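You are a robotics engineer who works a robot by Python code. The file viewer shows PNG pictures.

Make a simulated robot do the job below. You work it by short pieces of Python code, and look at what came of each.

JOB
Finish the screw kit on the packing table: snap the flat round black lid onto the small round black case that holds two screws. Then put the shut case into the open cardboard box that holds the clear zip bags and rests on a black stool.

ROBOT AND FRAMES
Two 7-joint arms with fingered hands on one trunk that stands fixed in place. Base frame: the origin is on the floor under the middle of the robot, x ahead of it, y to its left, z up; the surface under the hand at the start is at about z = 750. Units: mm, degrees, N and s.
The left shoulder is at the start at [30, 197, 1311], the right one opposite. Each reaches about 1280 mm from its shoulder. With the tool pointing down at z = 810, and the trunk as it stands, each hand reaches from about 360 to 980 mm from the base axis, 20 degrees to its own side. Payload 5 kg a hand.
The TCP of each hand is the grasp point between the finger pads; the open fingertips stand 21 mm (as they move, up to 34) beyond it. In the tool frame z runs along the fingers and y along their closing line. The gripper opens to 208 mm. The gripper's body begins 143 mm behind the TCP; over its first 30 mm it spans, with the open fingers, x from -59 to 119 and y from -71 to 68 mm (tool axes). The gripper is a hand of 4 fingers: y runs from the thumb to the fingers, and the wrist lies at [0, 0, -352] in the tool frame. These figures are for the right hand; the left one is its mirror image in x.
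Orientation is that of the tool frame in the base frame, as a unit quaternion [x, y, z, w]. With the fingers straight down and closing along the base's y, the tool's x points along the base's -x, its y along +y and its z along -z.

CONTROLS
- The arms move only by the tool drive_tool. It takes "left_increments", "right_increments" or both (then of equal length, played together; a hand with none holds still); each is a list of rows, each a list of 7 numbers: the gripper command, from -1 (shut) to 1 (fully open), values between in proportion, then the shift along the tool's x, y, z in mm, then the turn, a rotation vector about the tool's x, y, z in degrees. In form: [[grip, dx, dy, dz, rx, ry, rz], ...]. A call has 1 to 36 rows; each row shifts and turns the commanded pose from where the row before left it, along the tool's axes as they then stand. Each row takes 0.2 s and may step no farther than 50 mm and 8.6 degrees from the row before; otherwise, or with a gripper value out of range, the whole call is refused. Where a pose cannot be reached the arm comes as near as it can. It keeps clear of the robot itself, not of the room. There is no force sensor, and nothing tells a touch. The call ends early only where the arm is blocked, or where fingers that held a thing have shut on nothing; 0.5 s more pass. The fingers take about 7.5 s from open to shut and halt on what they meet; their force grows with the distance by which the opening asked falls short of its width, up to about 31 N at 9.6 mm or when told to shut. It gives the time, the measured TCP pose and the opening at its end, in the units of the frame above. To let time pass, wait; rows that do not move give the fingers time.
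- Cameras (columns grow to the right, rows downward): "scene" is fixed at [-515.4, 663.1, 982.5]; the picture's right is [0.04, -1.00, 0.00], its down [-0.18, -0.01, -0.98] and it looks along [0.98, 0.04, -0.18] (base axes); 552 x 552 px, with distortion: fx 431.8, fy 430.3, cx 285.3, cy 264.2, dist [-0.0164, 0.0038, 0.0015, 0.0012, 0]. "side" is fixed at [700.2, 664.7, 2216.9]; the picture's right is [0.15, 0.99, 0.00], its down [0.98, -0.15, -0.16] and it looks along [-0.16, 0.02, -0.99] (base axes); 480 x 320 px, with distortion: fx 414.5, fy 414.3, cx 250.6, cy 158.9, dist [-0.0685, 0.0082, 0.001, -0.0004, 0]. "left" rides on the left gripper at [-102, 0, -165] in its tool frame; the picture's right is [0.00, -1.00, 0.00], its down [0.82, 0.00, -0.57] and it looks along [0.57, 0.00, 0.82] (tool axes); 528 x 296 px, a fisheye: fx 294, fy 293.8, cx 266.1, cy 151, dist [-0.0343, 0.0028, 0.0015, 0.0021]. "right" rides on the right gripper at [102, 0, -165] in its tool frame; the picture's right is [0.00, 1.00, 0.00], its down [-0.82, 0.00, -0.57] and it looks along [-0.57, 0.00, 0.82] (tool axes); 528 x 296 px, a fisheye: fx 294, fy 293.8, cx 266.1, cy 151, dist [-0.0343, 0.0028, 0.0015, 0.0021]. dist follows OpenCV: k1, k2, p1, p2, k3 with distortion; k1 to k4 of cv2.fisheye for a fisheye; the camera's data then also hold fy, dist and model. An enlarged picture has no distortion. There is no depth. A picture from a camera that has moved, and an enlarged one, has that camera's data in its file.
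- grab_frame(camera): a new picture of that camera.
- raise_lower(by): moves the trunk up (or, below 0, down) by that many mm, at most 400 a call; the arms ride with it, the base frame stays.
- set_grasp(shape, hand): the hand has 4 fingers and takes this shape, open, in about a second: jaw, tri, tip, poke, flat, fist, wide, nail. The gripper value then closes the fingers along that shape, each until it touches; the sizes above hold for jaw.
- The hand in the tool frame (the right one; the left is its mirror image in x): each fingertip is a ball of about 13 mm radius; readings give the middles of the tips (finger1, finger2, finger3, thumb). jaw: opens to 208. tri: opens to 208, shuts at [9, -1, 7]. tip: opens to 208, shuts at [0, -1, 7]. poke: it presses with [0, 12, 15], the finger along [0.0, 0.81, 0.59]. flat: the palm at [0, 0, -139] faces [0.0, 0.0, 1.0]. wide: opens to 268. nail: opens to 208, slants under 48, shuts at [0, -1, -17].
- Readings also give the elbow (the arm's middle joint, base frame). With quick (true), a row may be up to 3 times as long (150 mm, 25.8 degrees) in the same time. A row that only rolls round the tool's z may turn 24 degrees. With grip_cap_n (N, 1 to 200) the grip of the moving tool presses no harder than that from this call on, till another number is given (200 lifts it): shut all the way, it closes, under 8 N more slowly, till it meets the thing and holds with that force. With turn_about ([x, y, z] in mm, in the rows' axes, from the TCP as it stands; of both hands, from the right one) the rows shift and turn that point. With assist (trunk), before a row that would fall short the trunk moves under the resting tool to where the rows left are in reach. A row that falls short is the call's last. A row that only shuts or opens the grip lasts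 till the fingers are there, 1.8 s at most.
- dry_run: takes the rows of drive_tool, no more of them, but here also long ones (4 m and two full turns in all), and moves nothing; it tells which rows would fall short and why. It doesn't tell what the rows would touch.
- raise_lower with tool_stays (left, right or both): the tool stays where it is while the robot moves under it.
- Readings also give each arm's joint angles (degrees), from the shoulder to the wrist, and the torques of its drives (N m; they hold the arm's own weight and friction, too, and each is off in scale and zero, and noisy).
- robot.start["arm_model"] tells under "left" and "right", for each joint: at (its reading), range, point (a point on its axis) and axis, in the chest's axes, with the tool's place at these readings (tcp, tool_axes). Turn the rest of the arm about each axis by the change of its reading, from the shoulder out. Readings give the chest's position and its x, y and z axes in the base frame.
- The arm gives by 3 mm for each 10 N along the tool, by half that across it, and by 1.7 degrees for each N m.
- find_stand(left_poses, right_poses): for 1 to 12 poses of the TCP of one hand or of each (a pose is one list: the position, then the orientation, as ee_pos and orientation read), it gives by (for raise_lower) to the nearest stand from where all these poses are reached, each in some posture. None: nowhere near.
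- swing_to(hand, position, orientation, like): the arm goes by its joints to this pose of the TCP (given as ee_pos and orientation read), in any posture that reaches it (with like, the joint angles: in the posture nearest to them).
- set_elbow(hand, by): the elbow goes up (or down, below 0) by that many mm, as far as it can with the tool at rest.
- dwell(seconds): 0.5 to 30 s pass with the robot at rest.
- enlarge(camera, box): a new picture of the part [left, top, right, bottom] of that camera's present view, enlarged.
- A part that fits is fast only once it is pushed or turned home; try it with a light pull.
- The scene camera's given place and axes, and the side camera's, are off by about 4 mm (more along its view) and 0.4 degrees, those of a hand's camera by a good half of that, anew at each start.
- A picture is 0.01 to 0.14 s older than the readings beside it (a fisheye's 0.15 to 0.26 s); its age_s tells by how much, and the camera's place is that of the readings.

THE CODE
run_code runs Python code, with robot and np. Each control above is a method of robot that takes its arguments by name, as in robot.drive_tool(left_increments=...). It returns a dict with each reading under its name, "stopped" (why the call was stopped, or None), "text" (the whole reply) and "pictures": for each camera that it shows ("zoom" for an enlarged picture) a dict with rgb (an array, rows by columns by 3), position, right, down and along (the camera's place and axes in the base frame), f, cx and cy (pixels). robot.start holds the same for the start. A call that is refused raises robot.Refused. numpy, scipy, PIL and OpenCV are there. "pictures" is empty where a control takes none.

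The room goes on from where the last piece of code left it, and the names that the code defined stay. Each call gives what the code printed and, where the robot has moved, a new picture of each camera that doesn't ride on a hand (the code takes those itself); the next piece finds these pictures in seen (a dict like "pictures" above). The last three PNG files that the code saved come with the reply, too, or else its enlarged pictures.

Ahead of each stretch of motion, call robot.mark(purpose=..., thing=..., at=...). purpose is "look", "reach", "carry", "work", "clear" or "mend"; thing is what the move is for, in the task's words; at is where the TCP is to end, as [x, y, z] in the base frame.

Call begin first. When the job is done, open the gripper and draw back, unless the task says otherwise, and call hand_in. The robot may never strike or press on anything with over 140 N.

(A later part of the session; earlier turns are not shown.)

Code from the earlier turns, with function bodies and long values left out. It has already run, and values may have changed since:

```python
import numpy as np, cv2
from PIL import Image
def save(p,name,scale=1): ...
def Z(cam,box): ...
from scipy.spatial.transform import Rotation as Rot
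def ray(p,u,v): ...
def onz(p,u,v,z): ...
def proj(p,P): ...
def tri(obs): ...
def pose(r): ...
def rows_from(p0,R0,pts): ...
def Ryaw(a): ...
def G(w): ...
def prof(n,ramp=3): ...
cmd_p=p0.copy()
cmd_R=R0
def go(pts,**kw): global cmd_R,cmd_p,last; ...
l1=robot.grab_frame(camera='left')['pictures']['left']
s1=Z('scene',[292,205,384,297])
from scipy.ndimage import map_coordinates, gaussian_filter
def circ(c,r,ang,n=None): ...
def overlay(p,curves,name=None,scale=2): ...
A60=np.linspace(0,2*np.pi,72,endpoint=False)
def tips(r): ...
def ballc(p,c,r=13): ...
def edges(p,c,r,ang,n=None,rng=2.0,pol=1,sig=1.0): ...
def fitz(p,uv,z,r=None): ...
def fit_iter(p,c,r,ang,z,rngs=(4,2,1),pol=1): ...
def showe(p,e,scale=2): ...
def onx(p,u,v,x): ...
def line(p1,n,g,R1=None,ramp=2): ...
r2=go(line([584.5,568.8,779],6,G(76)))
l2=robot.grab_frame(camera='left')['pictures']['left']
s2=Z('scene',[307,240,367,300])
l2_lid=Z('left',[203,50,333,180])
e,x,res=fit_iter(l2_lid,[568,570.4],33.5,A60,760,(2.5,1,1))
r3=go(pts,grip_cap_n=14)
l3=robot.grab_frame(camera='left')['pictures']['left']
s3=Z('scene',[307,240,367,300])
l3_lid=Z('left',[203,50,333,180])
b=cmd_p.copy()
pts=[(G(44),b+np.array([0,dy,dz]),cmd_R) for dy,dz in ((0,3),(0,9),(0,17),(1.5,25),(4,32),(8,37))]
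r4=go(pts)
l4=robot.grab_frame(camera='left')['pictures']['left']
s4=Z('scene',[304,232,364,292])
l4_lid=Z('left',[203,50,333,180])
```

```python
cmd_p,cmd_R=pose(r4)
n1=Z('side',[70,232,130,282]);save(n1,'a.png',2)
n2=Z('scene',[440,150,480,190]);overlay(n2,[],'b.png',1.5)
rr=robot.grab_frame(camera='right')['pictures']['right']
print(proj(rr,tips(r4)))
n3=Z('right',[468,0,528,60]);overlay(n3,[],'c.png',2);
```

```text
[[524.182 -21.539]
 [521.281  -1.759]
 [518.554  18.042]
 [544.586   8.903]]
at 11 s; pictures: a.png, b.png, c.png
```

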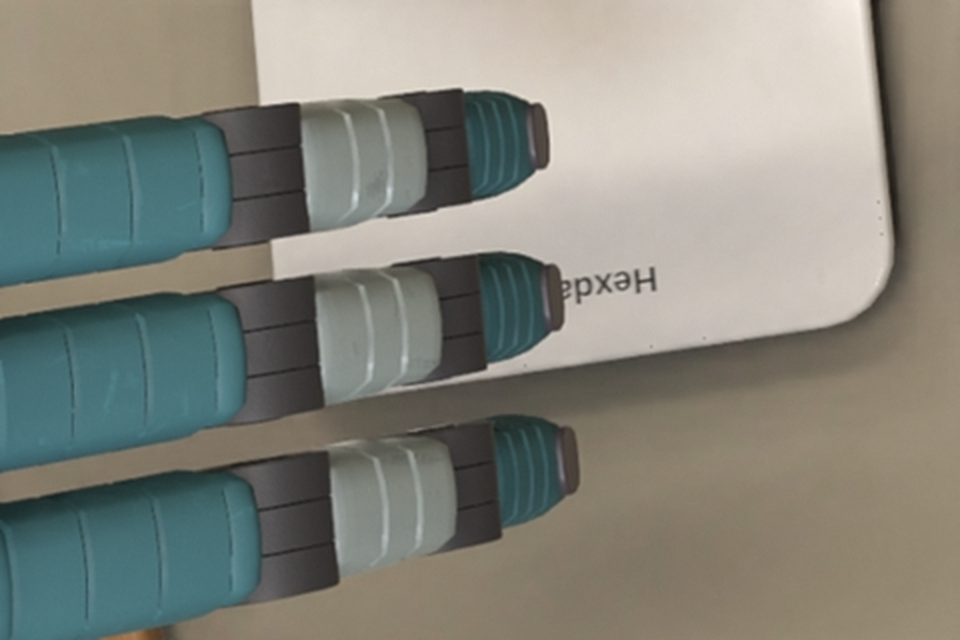

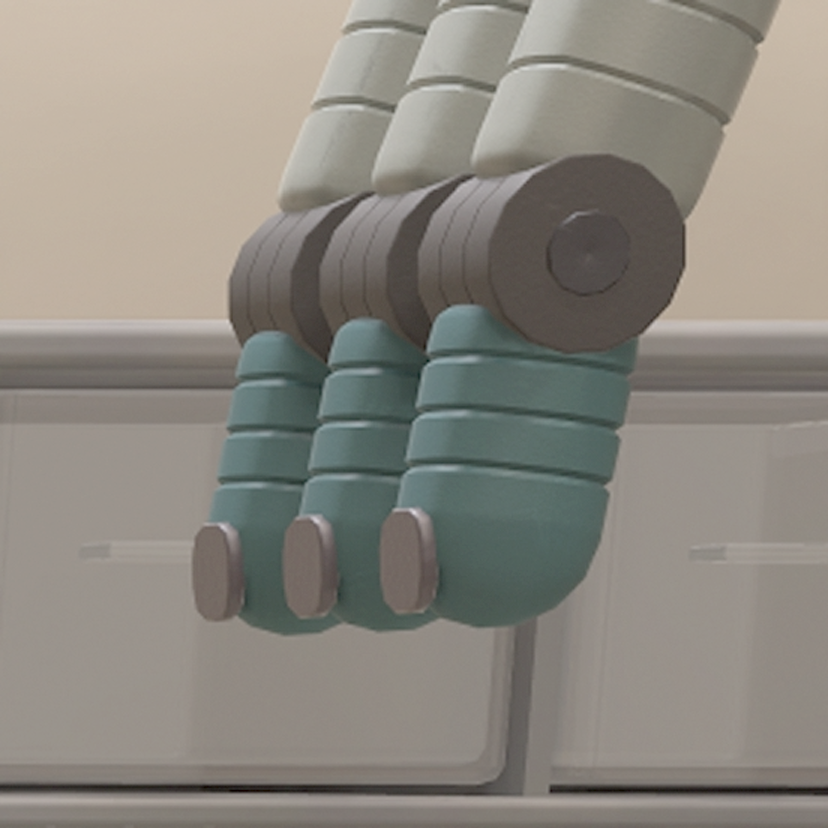

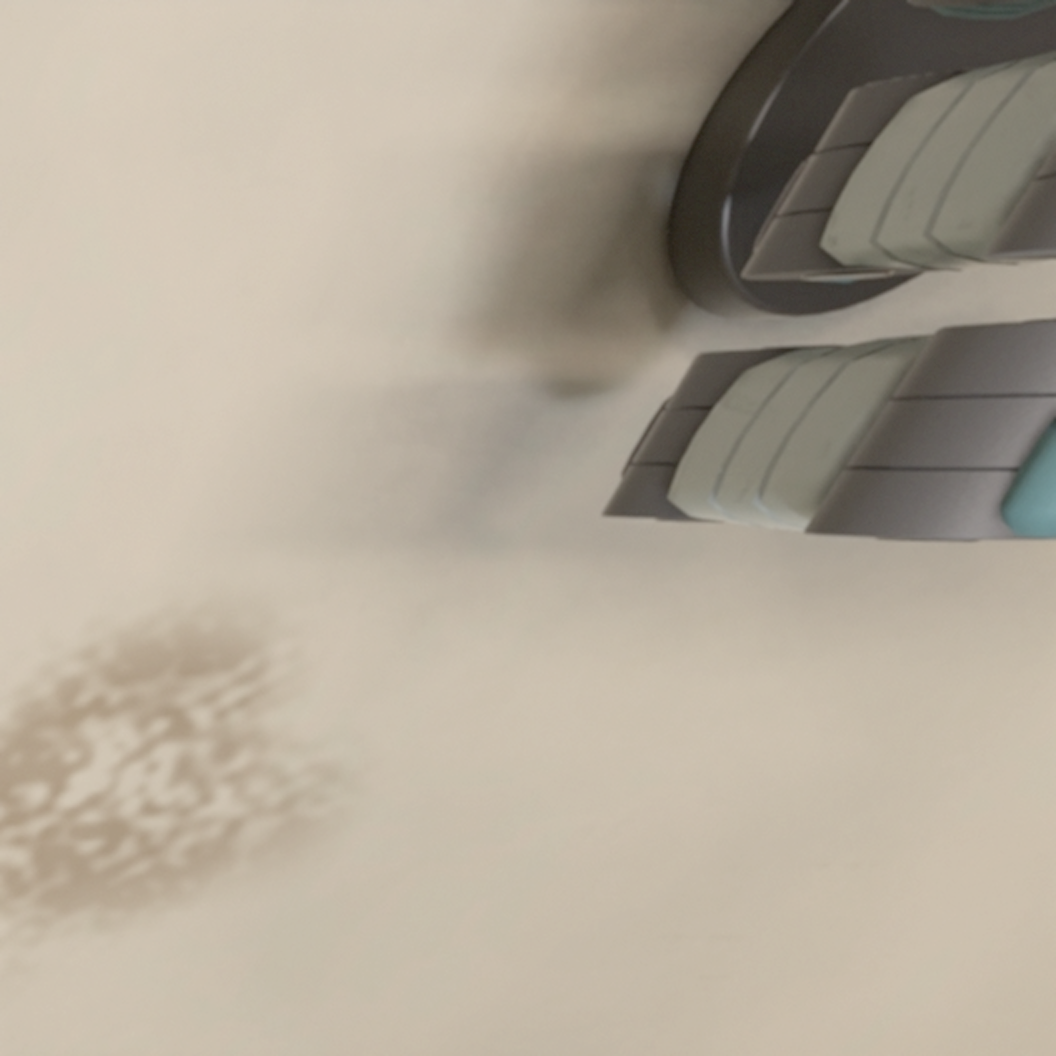

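```python
l4b=Z('left',[203,25,333,155])
e,x,res=fit_iter(l4b,[567.5,571],33.4,np.radians(np.linspace(-50,200,50)),760,(2.5,1,1));print(x,res,l4b['position'],cmd_p)
cmd_R=Ryaw(180)
tg=np.array([x[0]+18.5,x[1]-0.3,770.0])
robot.mark(purpose='mend',thing='flat round black lid',at=[float(v) for v in tg.round(1)])
b=cmd_p.copy()
pts=[(G(74),b+(tg-b)*t,cmd_R) for t in (.06,.18,.34,.52,.70,.85,.95,1)]
r5=go(pts)
s5=Z('scene',[307,240,367,300]);save(s5,'b.png',2)
l5_lid=Z('left',[203,50,333,180]);save(l5_lid,'c.png',1.5)
```

```text
[565.401 572.231  33.998] 0.06862860637197699 [481.  572.7 967. ] [582.  572.  802.9]
stopped None cmd [583.901 571.931 770.   ]
  clock 13.1
  left_ee_pos [584.0, 572.0, 774.4]
  left_orientation [1.0, 0.003, 0.001, 0.001]
  left_width 74.2
  left_fingertips [[-37.5, 49.5, 8.0], [0.1, 49.9, 7.8], [37.1, 49.9, 8.5], [-0.4, -51.7, 6.6]]
  left_joint angles [47.1, 49.6, 14.4, 94.2, -51.2, 34.7, -86.1]
  left_joint torques [-9.6, -43.18, 10.15, -8.8, -0.08, -1.25, 0.64]
  chest position [4.5, 2.7, 1310.4]
at 13 s; pictures: scene, side, b.png, c.png
```

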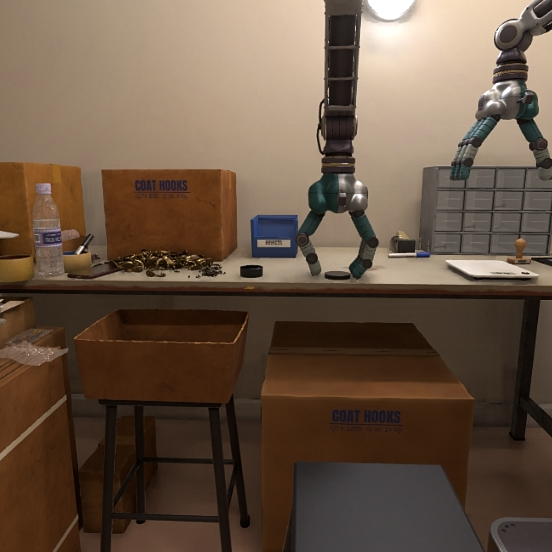

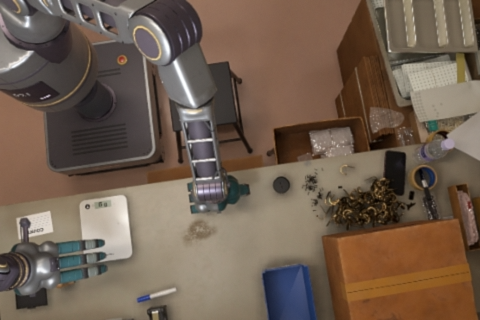

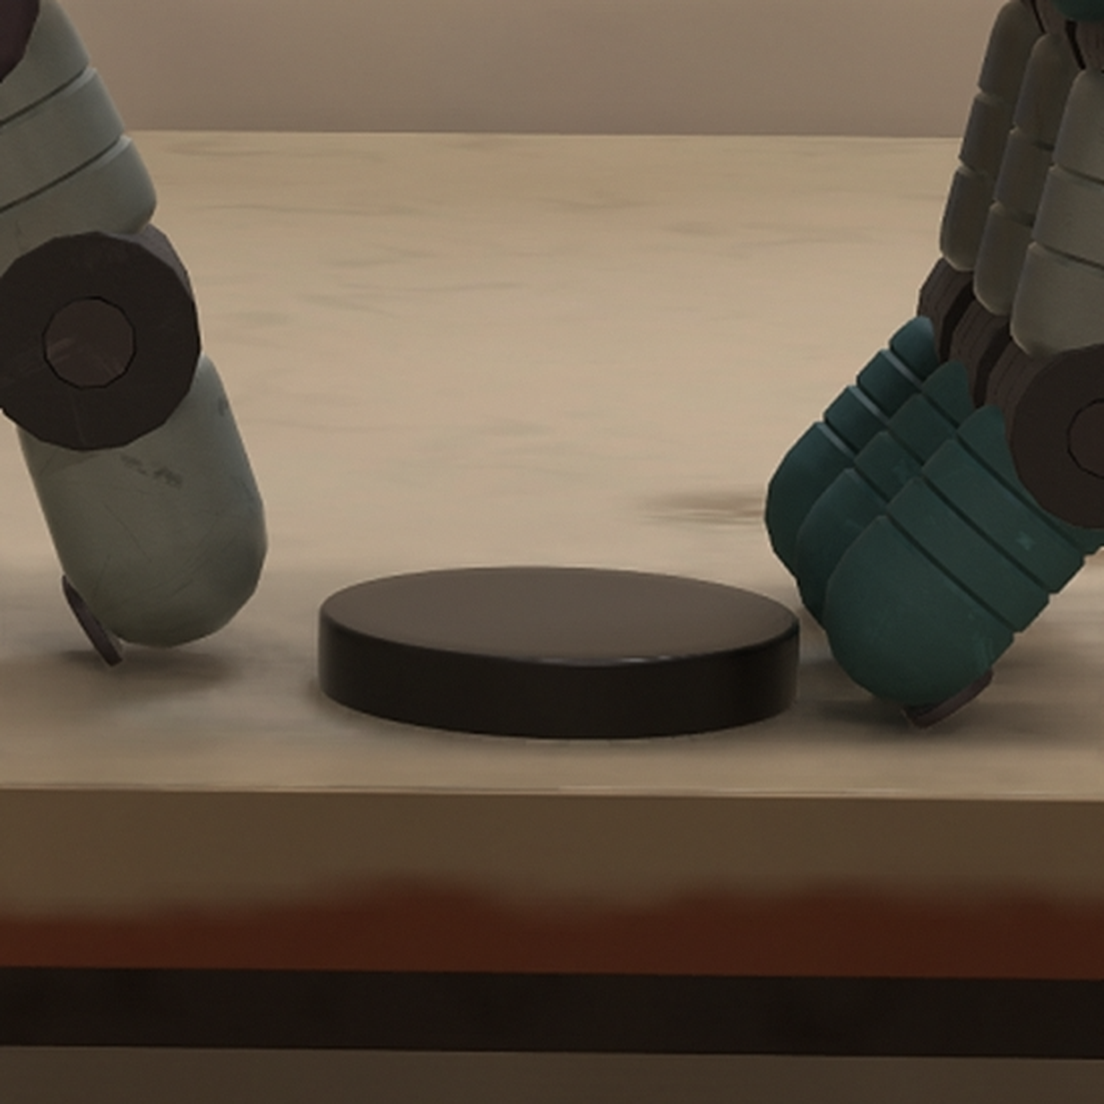

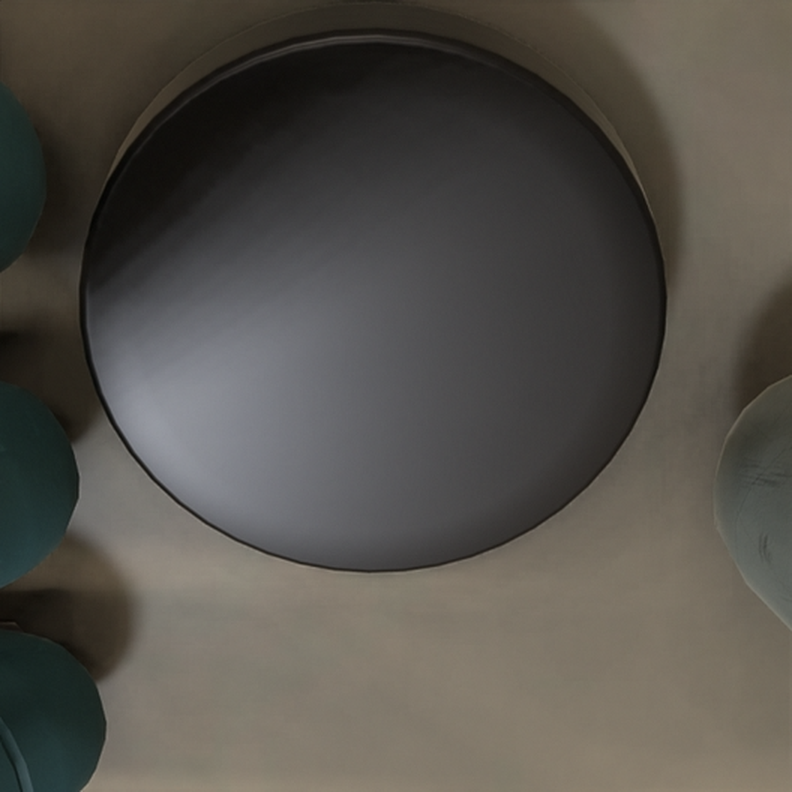

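```python
robot.mark(purpose='mend',thing='flat round black lid',at=[584,571,774])
tg=cmd_p+np.array([0,-1.2,0])
r6=go([(G(66),tg,cmd_R)]+[(G(40),tg,cmd_R)]*2,grip_cap_n=8)
s6=Z('scene',[307,240,367,300]);save(s6,'b.png',2)
l6_lid=Z('left',[203,45,333,175]);save(l6_lid,'c.png',1.5)
```

```text
stopped None cmd [583.901 570.731 770.   ]
  clock 14.2
  left_ee_pos [586.3, 570.2, 772.9]
  left_orientation [1.0, 0.001, 0.001, 0.002]
  left_width 65.6
  left_fingertips [[-36.8, 45.3, 6.9], [0.4, 44.8, 7.4], [37.1, 45.2, 7.0], [0.4, -43.5, 4.0]]
  left_joint angles [47.2, 49.7, 14.6, 94.2, -51.1, 34.6, -86.3]
  left_joint torques [-9.63, -43.33, 9.18, -7.62, -0.05, -0.44, 0.68]
  chest position [4.8, 2.9, 1310.3]
at 14 s; pictures: scene, side, b.png, c.png
```

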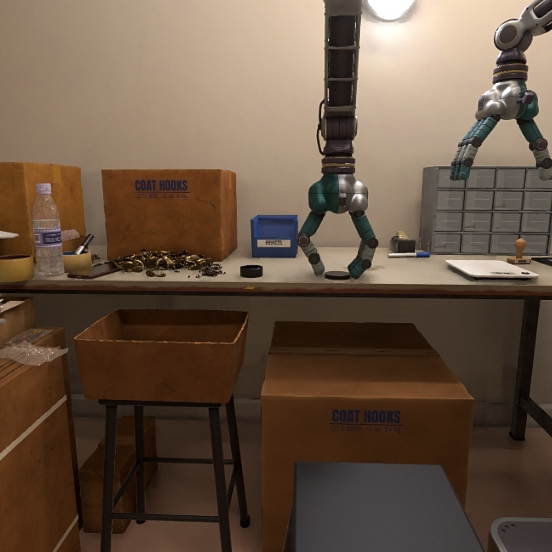

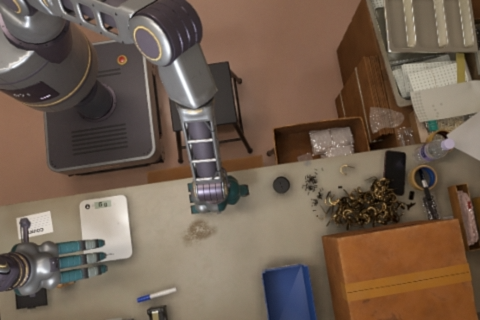

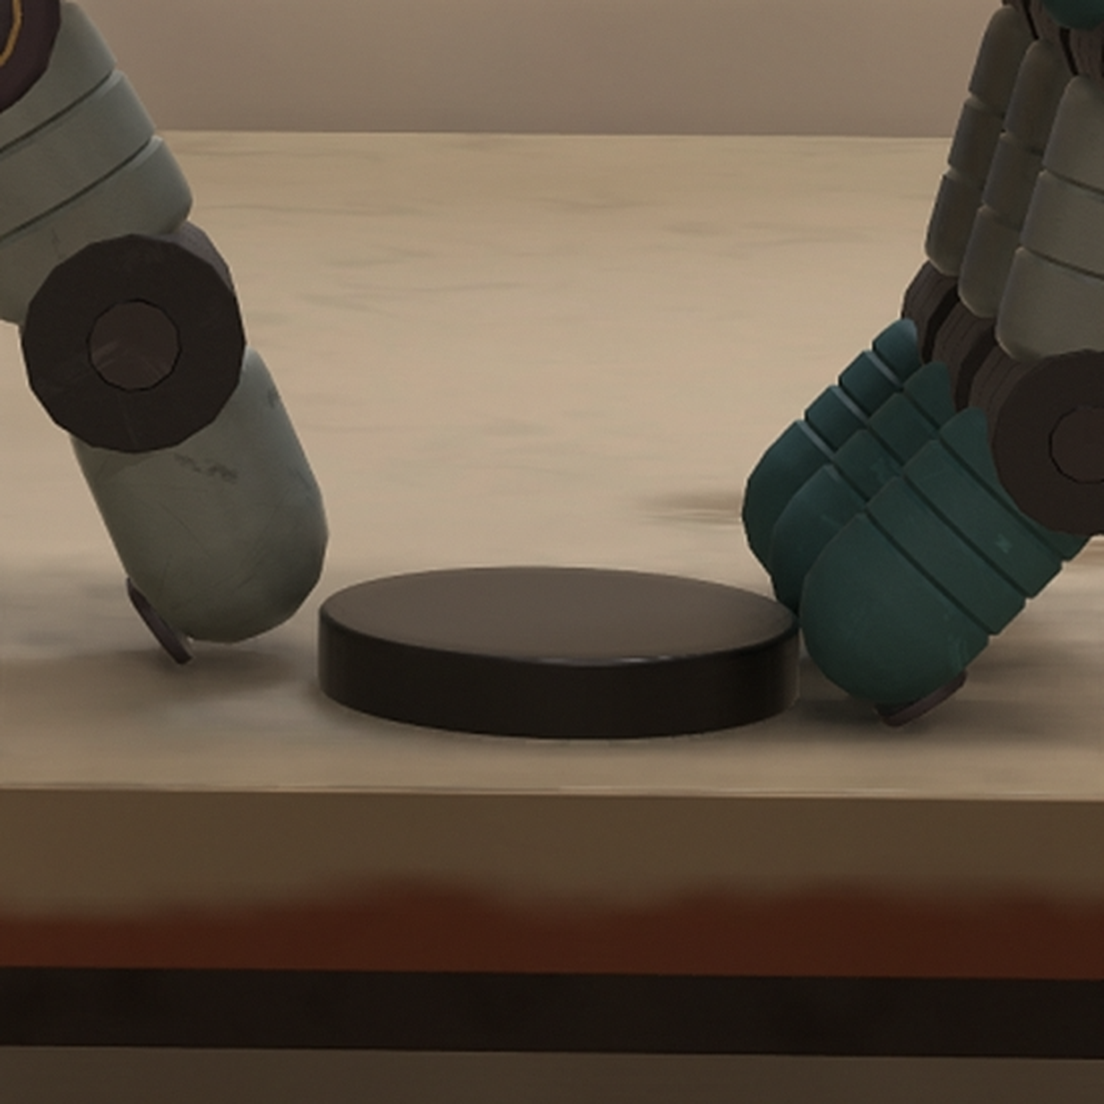

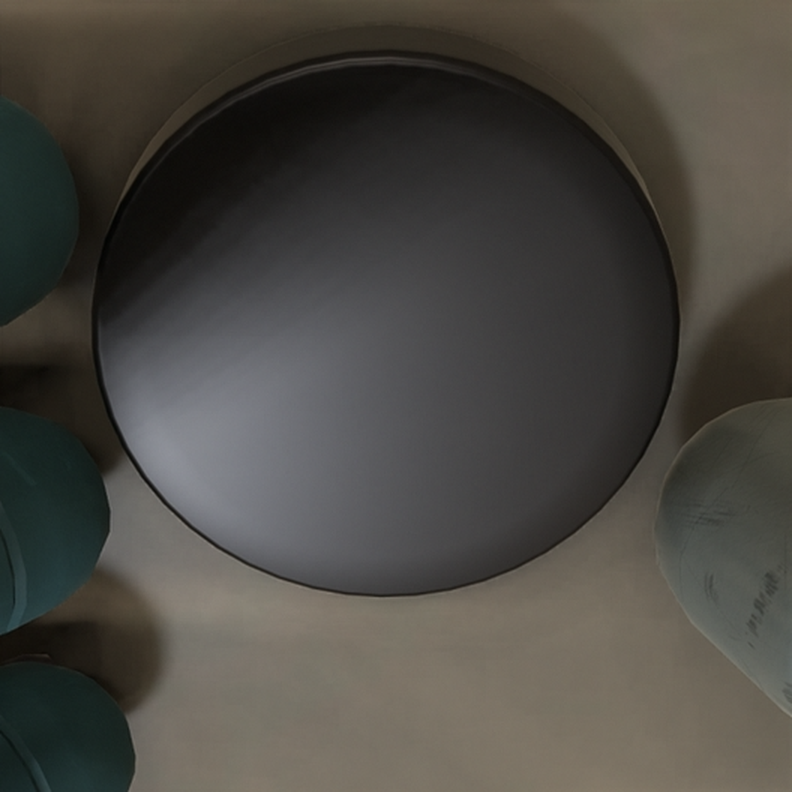

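```python
robot.mark(purpose='mend',thing='flat round black lid',at=[584,571,774])
tg=cmd_p.copy()
r7=go([(G(40),tg,cmd_R)]*3,grip_cap_n=14)
s7=Z('scene',[307,240,367,300]);save(s7,'b.png',2)
l7_lid=Z('left',[203,45,333,175]);save(l7_lid,'c.png',1.5)
```

```text
stopped None cmd [583.901 570.731 770.   ]
  clock 15.2
  left_ee_pos [586.6, 570.9, 772.0]
  left_orientation [1.0, 0.001, 0.0, 0.002]
  left_width 54.9
  left_fingertips [[-37.2, 40.2, 7.9], [-0.8, 40.5, 7.7], [36.6, 37.3, 7.1], [-0.3, -39.0, 5.1]]
  left_joint angles [47.0, 49.7, 14.5, 94.1, -51.0, 34.8, -86.2]
  left_joint torques [-8.67, -44.48, 8.12, -8.65, -0.33, -0.46, 0.62]
  chest position [4.7, 2.6, 1310.3]
at 15 s; pictures: scene, side, b.png, c.png
```

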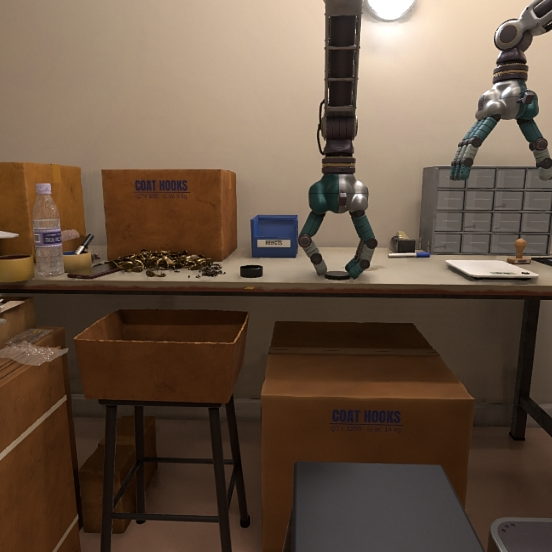

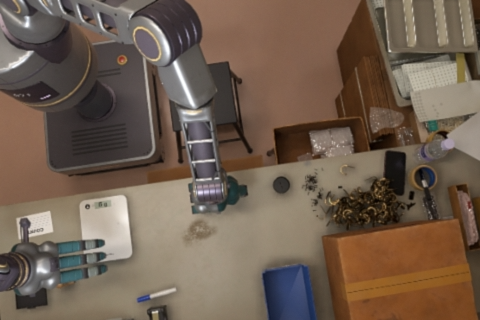

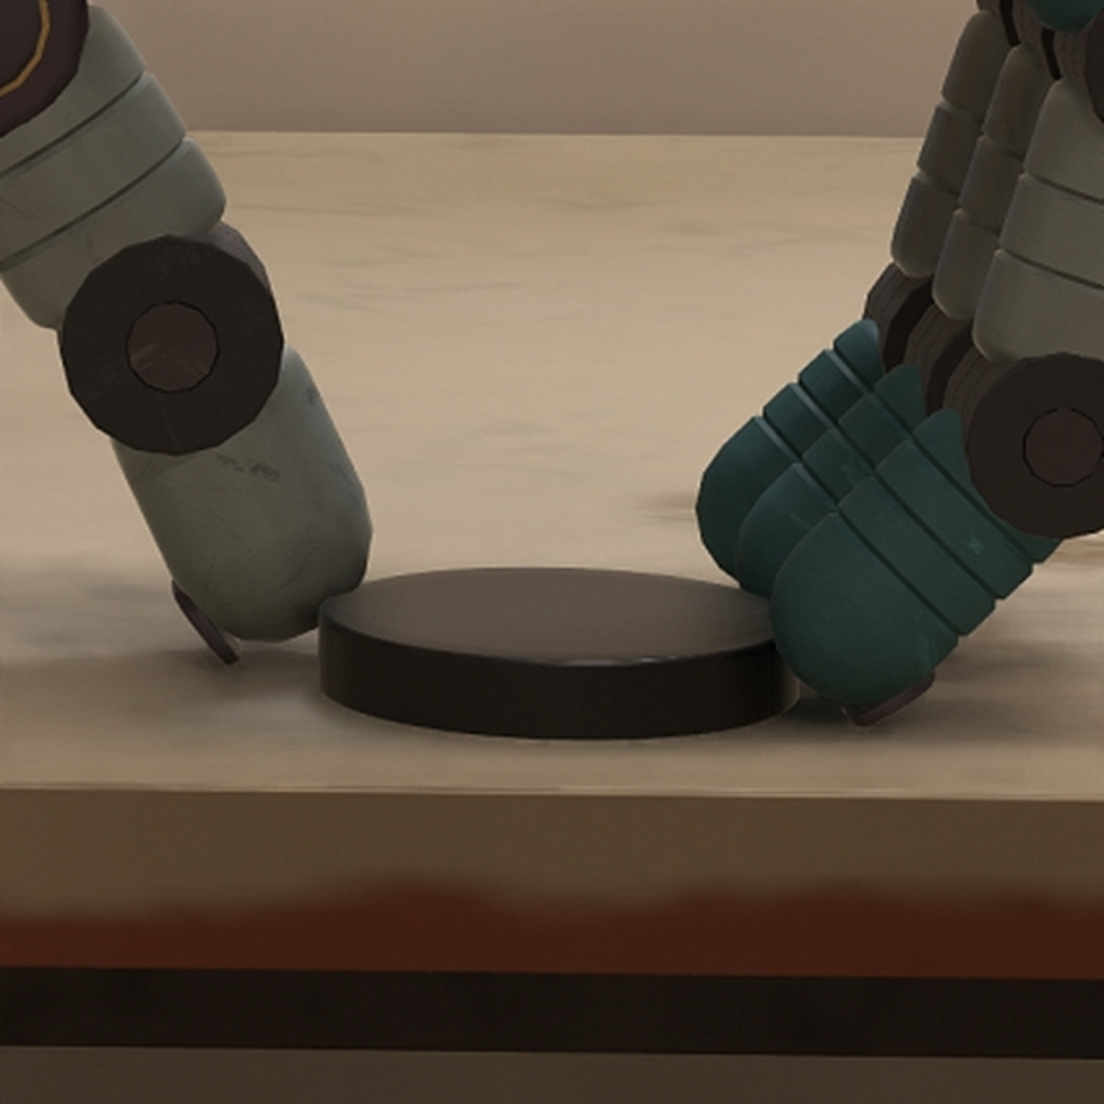

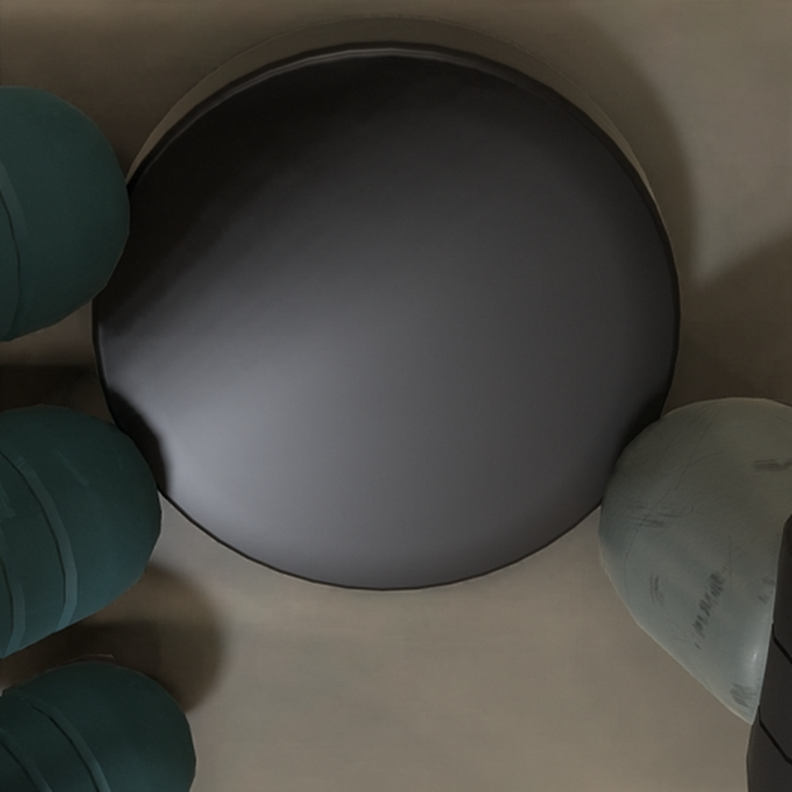

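```python
robot.mark(purpose='carry',thing='flat round black lid',at=[585,571,806])
b=cmd_p.copy()
pts=[(G(40),b+np.array([0,0,dz]),cmd_R) for dz in (2,5,9,15,23,31,36)]
r8=go(pts)
s8=Z('scene',[304,232,364,292]);save(s8,'b.png',2)
l8_lid=Z('left',[203,45,333,175]);save(l8_lid,'c.png',1.5)
```

```text
stopped stopped in row 7 (left hand): the held thing left the tool; the commanded pose is now the measured one cmd [583.901 570.731 806.   ]
  clock 16.9
  left_ee_pos [585.2, 571.0, 805.8]
  left_orientation [1.0, 0.001, 0.001, 0.002]
  left_width 40.5
  left_fingertips [[-36.5, 34.2, 8.3], [0.2, 34.3, 9.3], [37.6, 34.4, 7.4], [-0.2, -34.8, 5.7]]
  left_joint angles [47.2, 46.4, 15.6, 96.0, -49.7, 36.2, -87.0]
  left_joint torques [-10.39, -47.1, 11.75, -10.85, 0.34, -0.39, 0.56]
  chest position [5.5, 3.1, 1308.5]
at 17 s; pictures: scene, side, b.png, c.png
```

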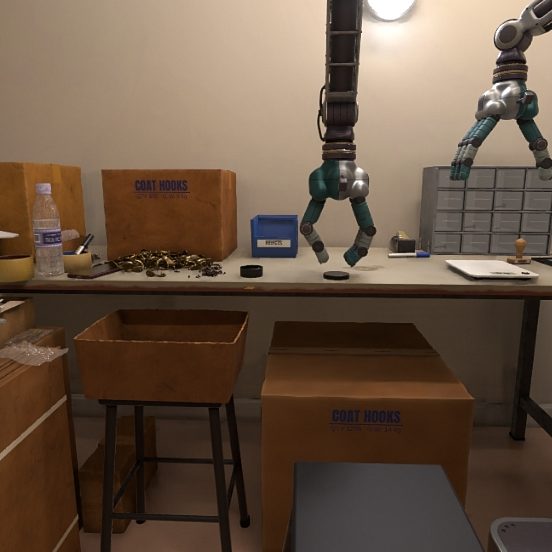

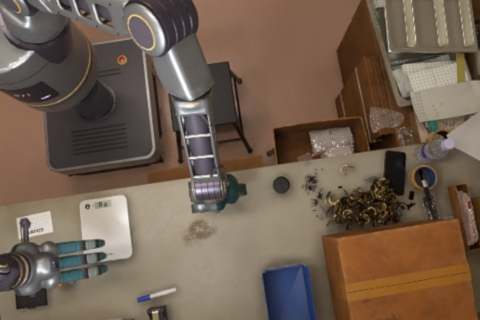

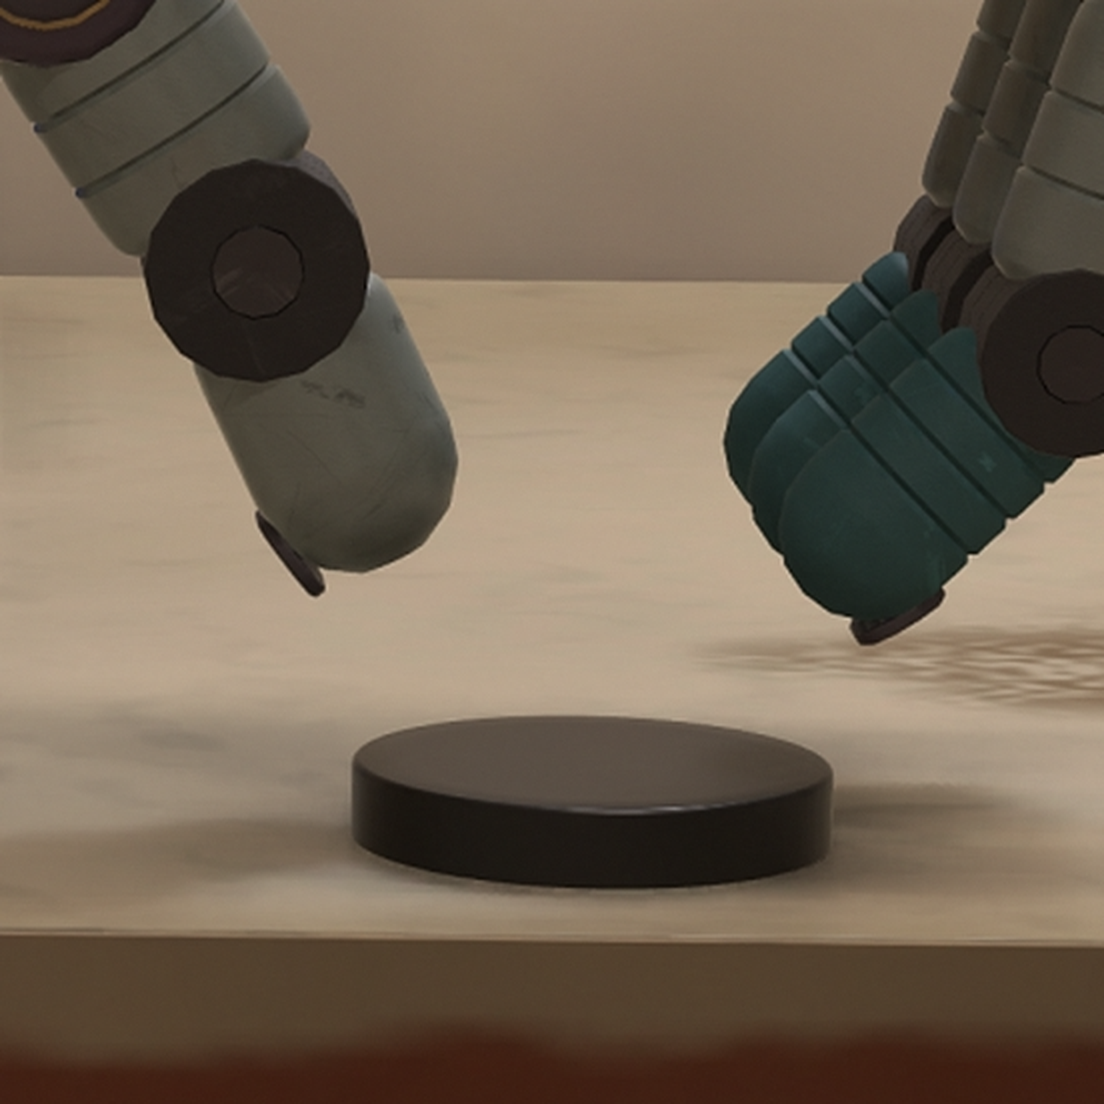

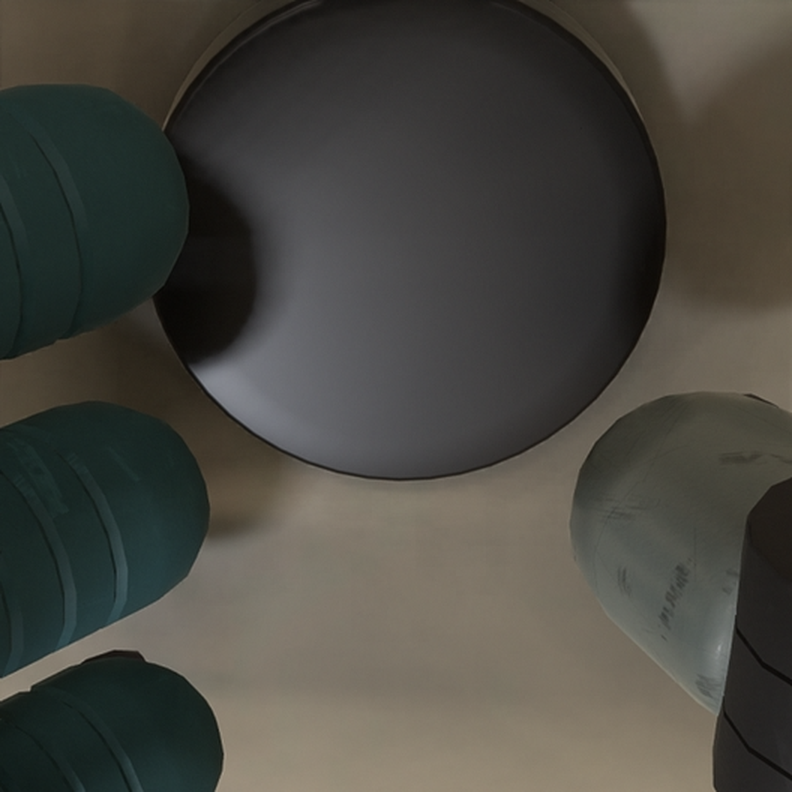

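```python
cmd_p,_=pose(r8);cmd_R=Ryaw(180)
l8b=Z('left',[203,25,333,155])
e,x,res=fit_iter(l8b,[565,574.5],33.4,np.radians(np.linspace(-50,200,50)),760,(2.5,1,1));print(x,res,l8b['position'],cmd_p)
lidxy=x[:2]
l8=robot.grab_frame(camera='left')['pictures']['left']
ed=Z('left',[166,0,366,100]);save(ed,'a.png',2)
se=Z('side',[150,150,290,243]);save(se,'b.png',2)
for nm,p,uv,xx in (('s1',s1,(212,366),570),('s2',s2,(110,288),568),('s3',s3,(168,336),568),('s4',s4,(236,289),567),('s5',s5,(89,342),569),('s7',s7,(172,346),571),('s8',s8,(258,272),570)):
    print(nm,onx(p,uv[0]/2,uv[1]/2,xx))
for p in (l1,l2,l4,l8):
    g=p['rgb'].astype(float)
    out=[]
    for u in (100,150,380,430):
        col=gaussian_filter(g[:45,u,1],0.8);v=np.argmax(np.gradient(col));out.append(onz(p,u,v,750)[:2])
    print(np.array(out).round(1).tolist())
```

```text
[566.36  574.357  34.525] 0.03685780090928503 [483.2 572.1 970.7] [585.2 571.  805.8]
s1 [570.    645.42  861.367]
s2 [568.    636.493 810.016]
s3 [568.    628.403 803.341]
s4 [567.    626.963 830.588]
s5 [569.    639.289 802.26 ]
s7 [571.    627.735 801.442]
s8 [570.    623.864 832.551]
[[499.7, 420.9], [499.7, 473.1], [499.1, 669.0], [499.4, 720.6]]
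[[499.7, 448.5], [500.1, 490.2], [499.8, 646.6], [498.8, 687.6]]
[[499.6, 438.1], [499.4, 484.4], [499.1, 658.0], [498.0, 703.6]]
[[501.7, 435.0], [501.5, 482.1], [501.1, 658.4], [499.9, 704.7]]
at 17 s; pictures: a.png, b.png
```

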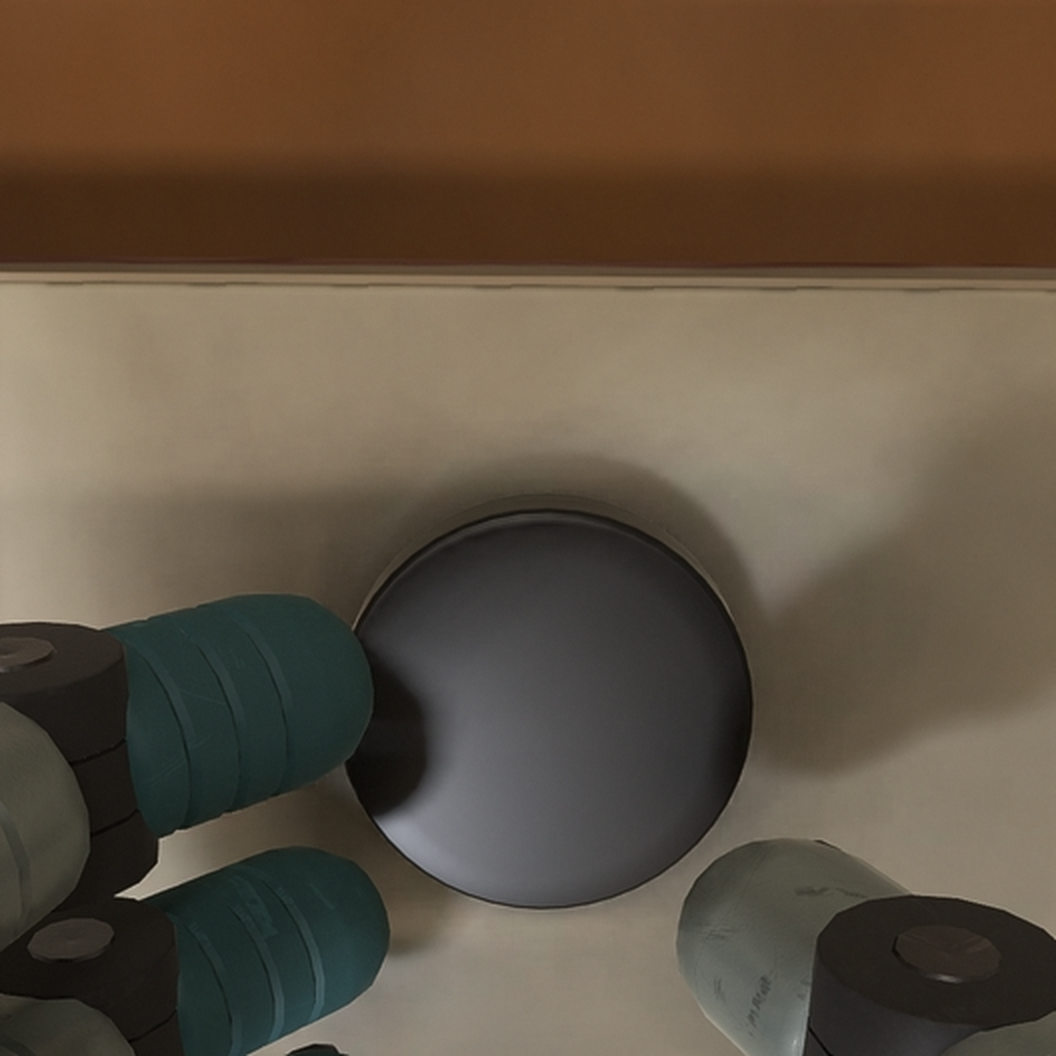

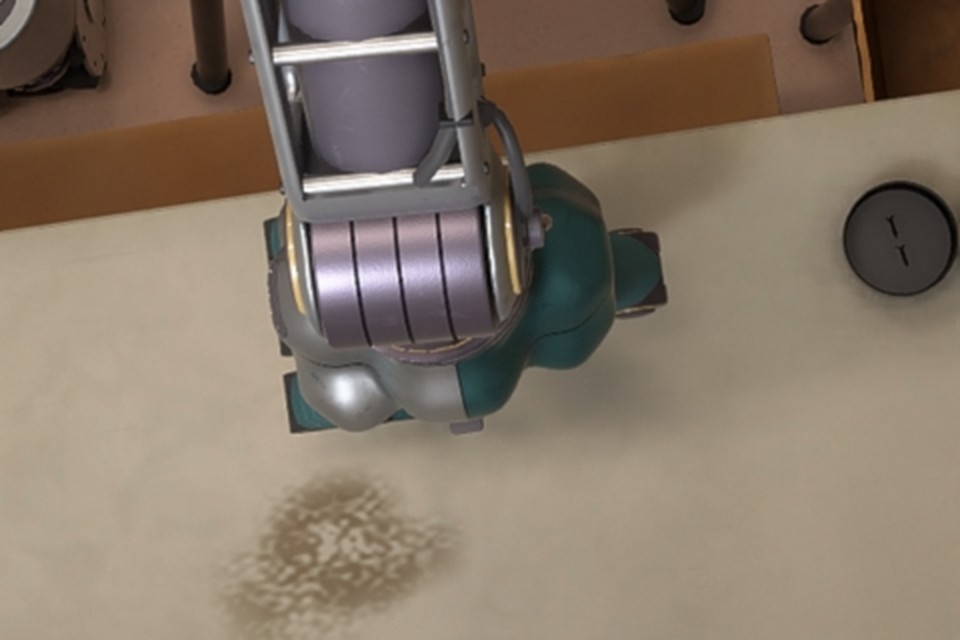

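```python
cmd_p=np.array([585.2,571.0,804.8])
TH=10.
Rg=Rot.from_euler('y',-TH,degrees=True)*Ryaw(-90)
print(Rg.as_matrix())
def tcp_for(xf,yl,zf,w,R=None):
    R=R or Rg
    return np.array([xf,yl,zf])-R.apply([-18.5,w/2+12.7,7.9])
tg=tcp_for(564.5+40+6,574.3,750+16+5,104);print(tg,'thumb',tg+Rg.apply([0,-67.5,5.8]))
b=cmd_p.copy();rv=(cmd_R.inv()*Rg).as_rotvec()
T=prof(13,2)
pts=[]
zs=[0,0,0,0,0,0,0,.02,.06,.12,.22,.36,.54,.72,.87,.96,1]
for i,zt in enumerate(zs):
    t=T[min(i,12)]
    P=b+(tg-b)*t;P[2]=b[2]+(tg[2]-b[2])*zt
    pts.append((G(104),P,cmd_R*Rot.from_rotvec(rv*t)))
    w=min(104,40+5.5*(i+1))
    print(i,(P+pts[-1][2].apply([0,-w/2-15,5.8])).round(0),(P+pts[-1][2].apply([-37,w/2+13,7.9])).round(0))
print(robot.dry_run(left_increments=rows_from(cmd_p,cmd_R,pts))['text'])
```

```text
[[-0.     0.985  0.174]
 [ 1.     0.     0.   ]
 [-0.     0.174 -0.985]]
[545.411 592.8   767.545] thumb [479.944 592.8   750.112]
0 [582. 609. 799.] [549. 534. 797.]
1 [576. 613. 798.] [551. 530. 797.]
2 [566. 616. 798.] [554. 525. 797.]
3 [556. 619. 797.] [559. 521. 798.]
4 [545. 620. 796.] [565. 519. 799.]
5 [534. 620. 795.] [572. 519. 799.]
6 [523. 618. 794.] [579. 520. 801.]
7 [513. 615. 792.] [587. 524. 801.]
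8 [503. 611. 789.] [594. 529. 801.]
9 [494. 606. 785.] [601. 536. 801.]
10 [486. 600. 780.] [607. 545. 799.]
11 [482. 595. 774.] [610. 552. 794.]
12 [480. 593. 767.] [611. 556. 788.]
13 [480. 593. 761.] [611. 556. 781.]
14 [480. 593. 755.] [611. 556. 776.]
15 [480. 593. 752.] [611. 556. 773.]
16 [480. 593. 750.] [611. 556. 771.]
every row is in reach
left fingertips at the last pose, as now bent (base frame): [[580.0, 556.0, 766.0], [580.0, 593.0, 765.0], [580.0, 630.0, 766.0], [512.0, 592.0, 756.0]]
at 17 s; pictures: scene, side
```

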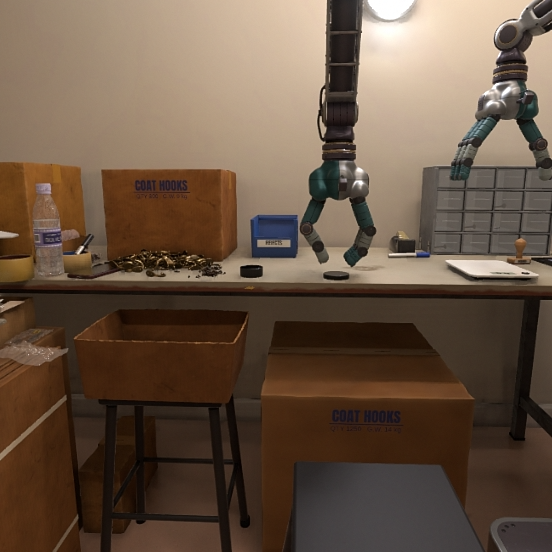

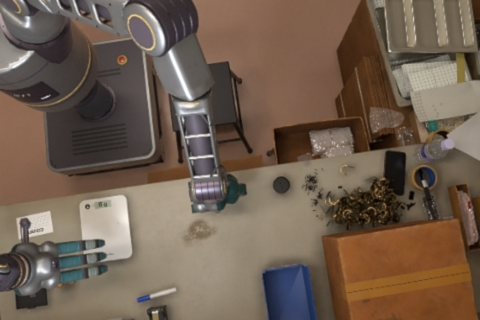

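```python
robot.mark(purpose='mend',thing='flat round black lid',at=[float(v) for v in tg.round(1)])
r9=go(pts)
l9=robot.grab_frame(camera='left')['pictures']['left']
overlay(l9,[(ballc(l9,c),(255,0,0)) for c in tips(r9)]+[(circ([564.5,574.3,760],33.5,A60),(0,255,0))],'a.png',2);
s9=Z('scene',[298,240,358,300]);save(s9,'b.png',2)
print(tips(r9))
```

```text
stopped None cmd [545.411 592.8   767.545]
  clock 20.6
  left_ee_pos [545.7, 593.0, 768.4]
  left_orientation [0.703, 0.706, 0.059, 0.063]
  left_width 103.4
  left_fingertips [[-36.7, 64.1, 8.3], [0.0, 63.5, 9.0], [37.2, 63.8, 8.5], [-0.4, -66.7, 6.3]]
  left_joint angles [40.8, 44.2, -4.4, 105.2, -22.9, 10.3, -23.0]
  left_joint torques [-8.6, -45.84, 5.65, -7.68, 0.08, -1.16, 0.79]
  chest position [5.5, 3.3, 1308.4]
[[610.409 556.559 771.461]
 [609.801 593.252 770.448]
 [609.872 630.455 770.769]
 [481.078 592.252 750.733]]
at 21 s; pictures: scene, side, a.png, b.png
```

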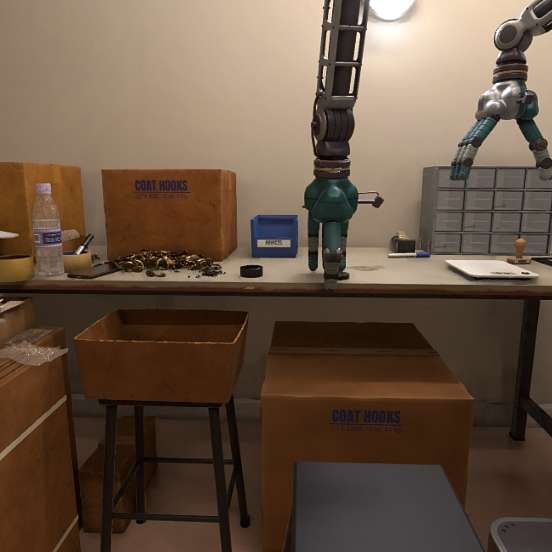

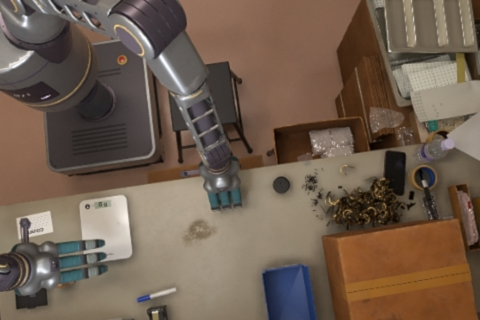

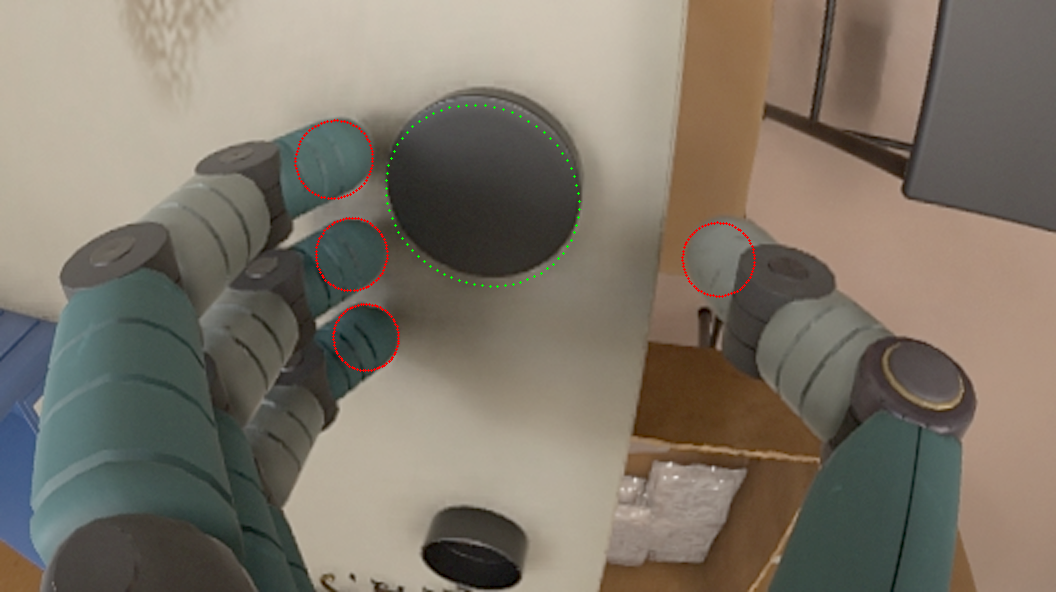

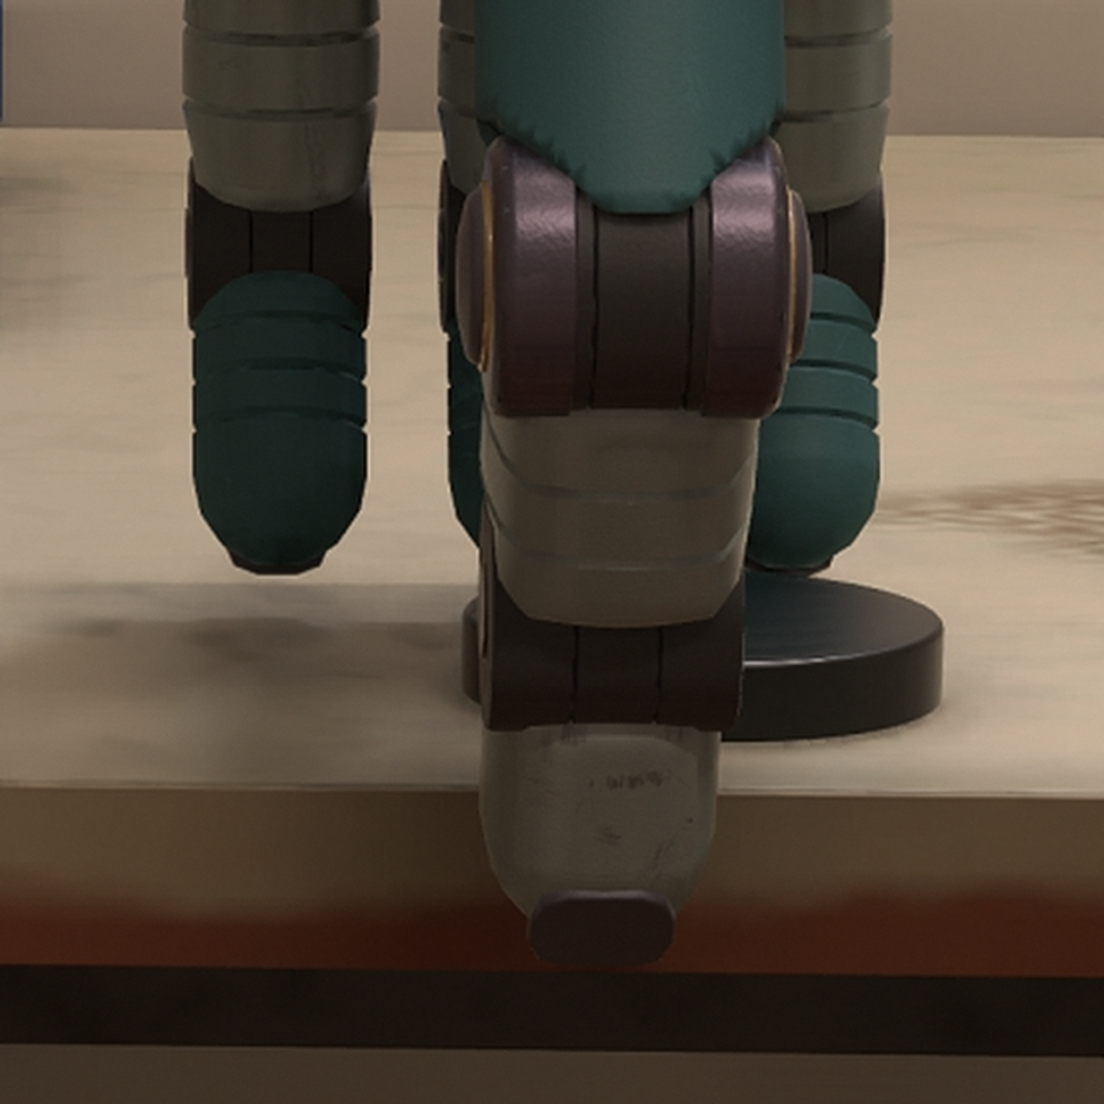

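```python
print('lid',onx(s9,703.5/2,640/2,564.5),'mid',onx(s9,663/2,470/2,610),'f3',onx(s9,280/2,470/2,610),'thumb',onx(s9,600/2,830/2,481))
print('nail',onx(s9,278/2,574/2,616),onx(s9,790/2,575/2,616),'table',onx(s9,730/2,741/2,531))
l9b=Z('left',[175,30,305,160])
e,x,res=fit_iter(l9b,[564.5,571],33.4,np.radians(np.linspace(-10,170,50)),760,(2.5,1,1));print(x,res,l9b['position'])
for z in (758,760,762): print(z,fitz(l9b,e,z))
Image.fromarray(showe(l9b,e,1.5)).save('a.png')
print('edge',onz(l9,662/2,240/2,750),onz(l9,680/2,80/2,750))
l9c=Z('left',[197,226,277,296]);save(l9c,'b.png',1.5)
```

```text
lid [564.5  576.71 761.54] mid [610.    579.398 777.158] f3 [610.    634.441 776.754] thumb [481.    596.123 753.59 ]
nail [616.    634.403 760.285] [616.    560.298 760.722] table [531.    575.547 754.546]
[563.686 571.203  33.501] 0.04960442646719443 [516.6 492.2 932.4]
758 (array([564.232, 572.119,  33.889]), 0.05015511920831983)
760 (array([563.686, 571.203,  33.501]), 0.04960442646719443)
762 (array([563.139, 570.286,  33.112]), 0.04905520298186161)
edge [501.826 587.796 750.   ] [501.932 530.588 750.   ]
at 21 s; pictures: a.png, b.png
```

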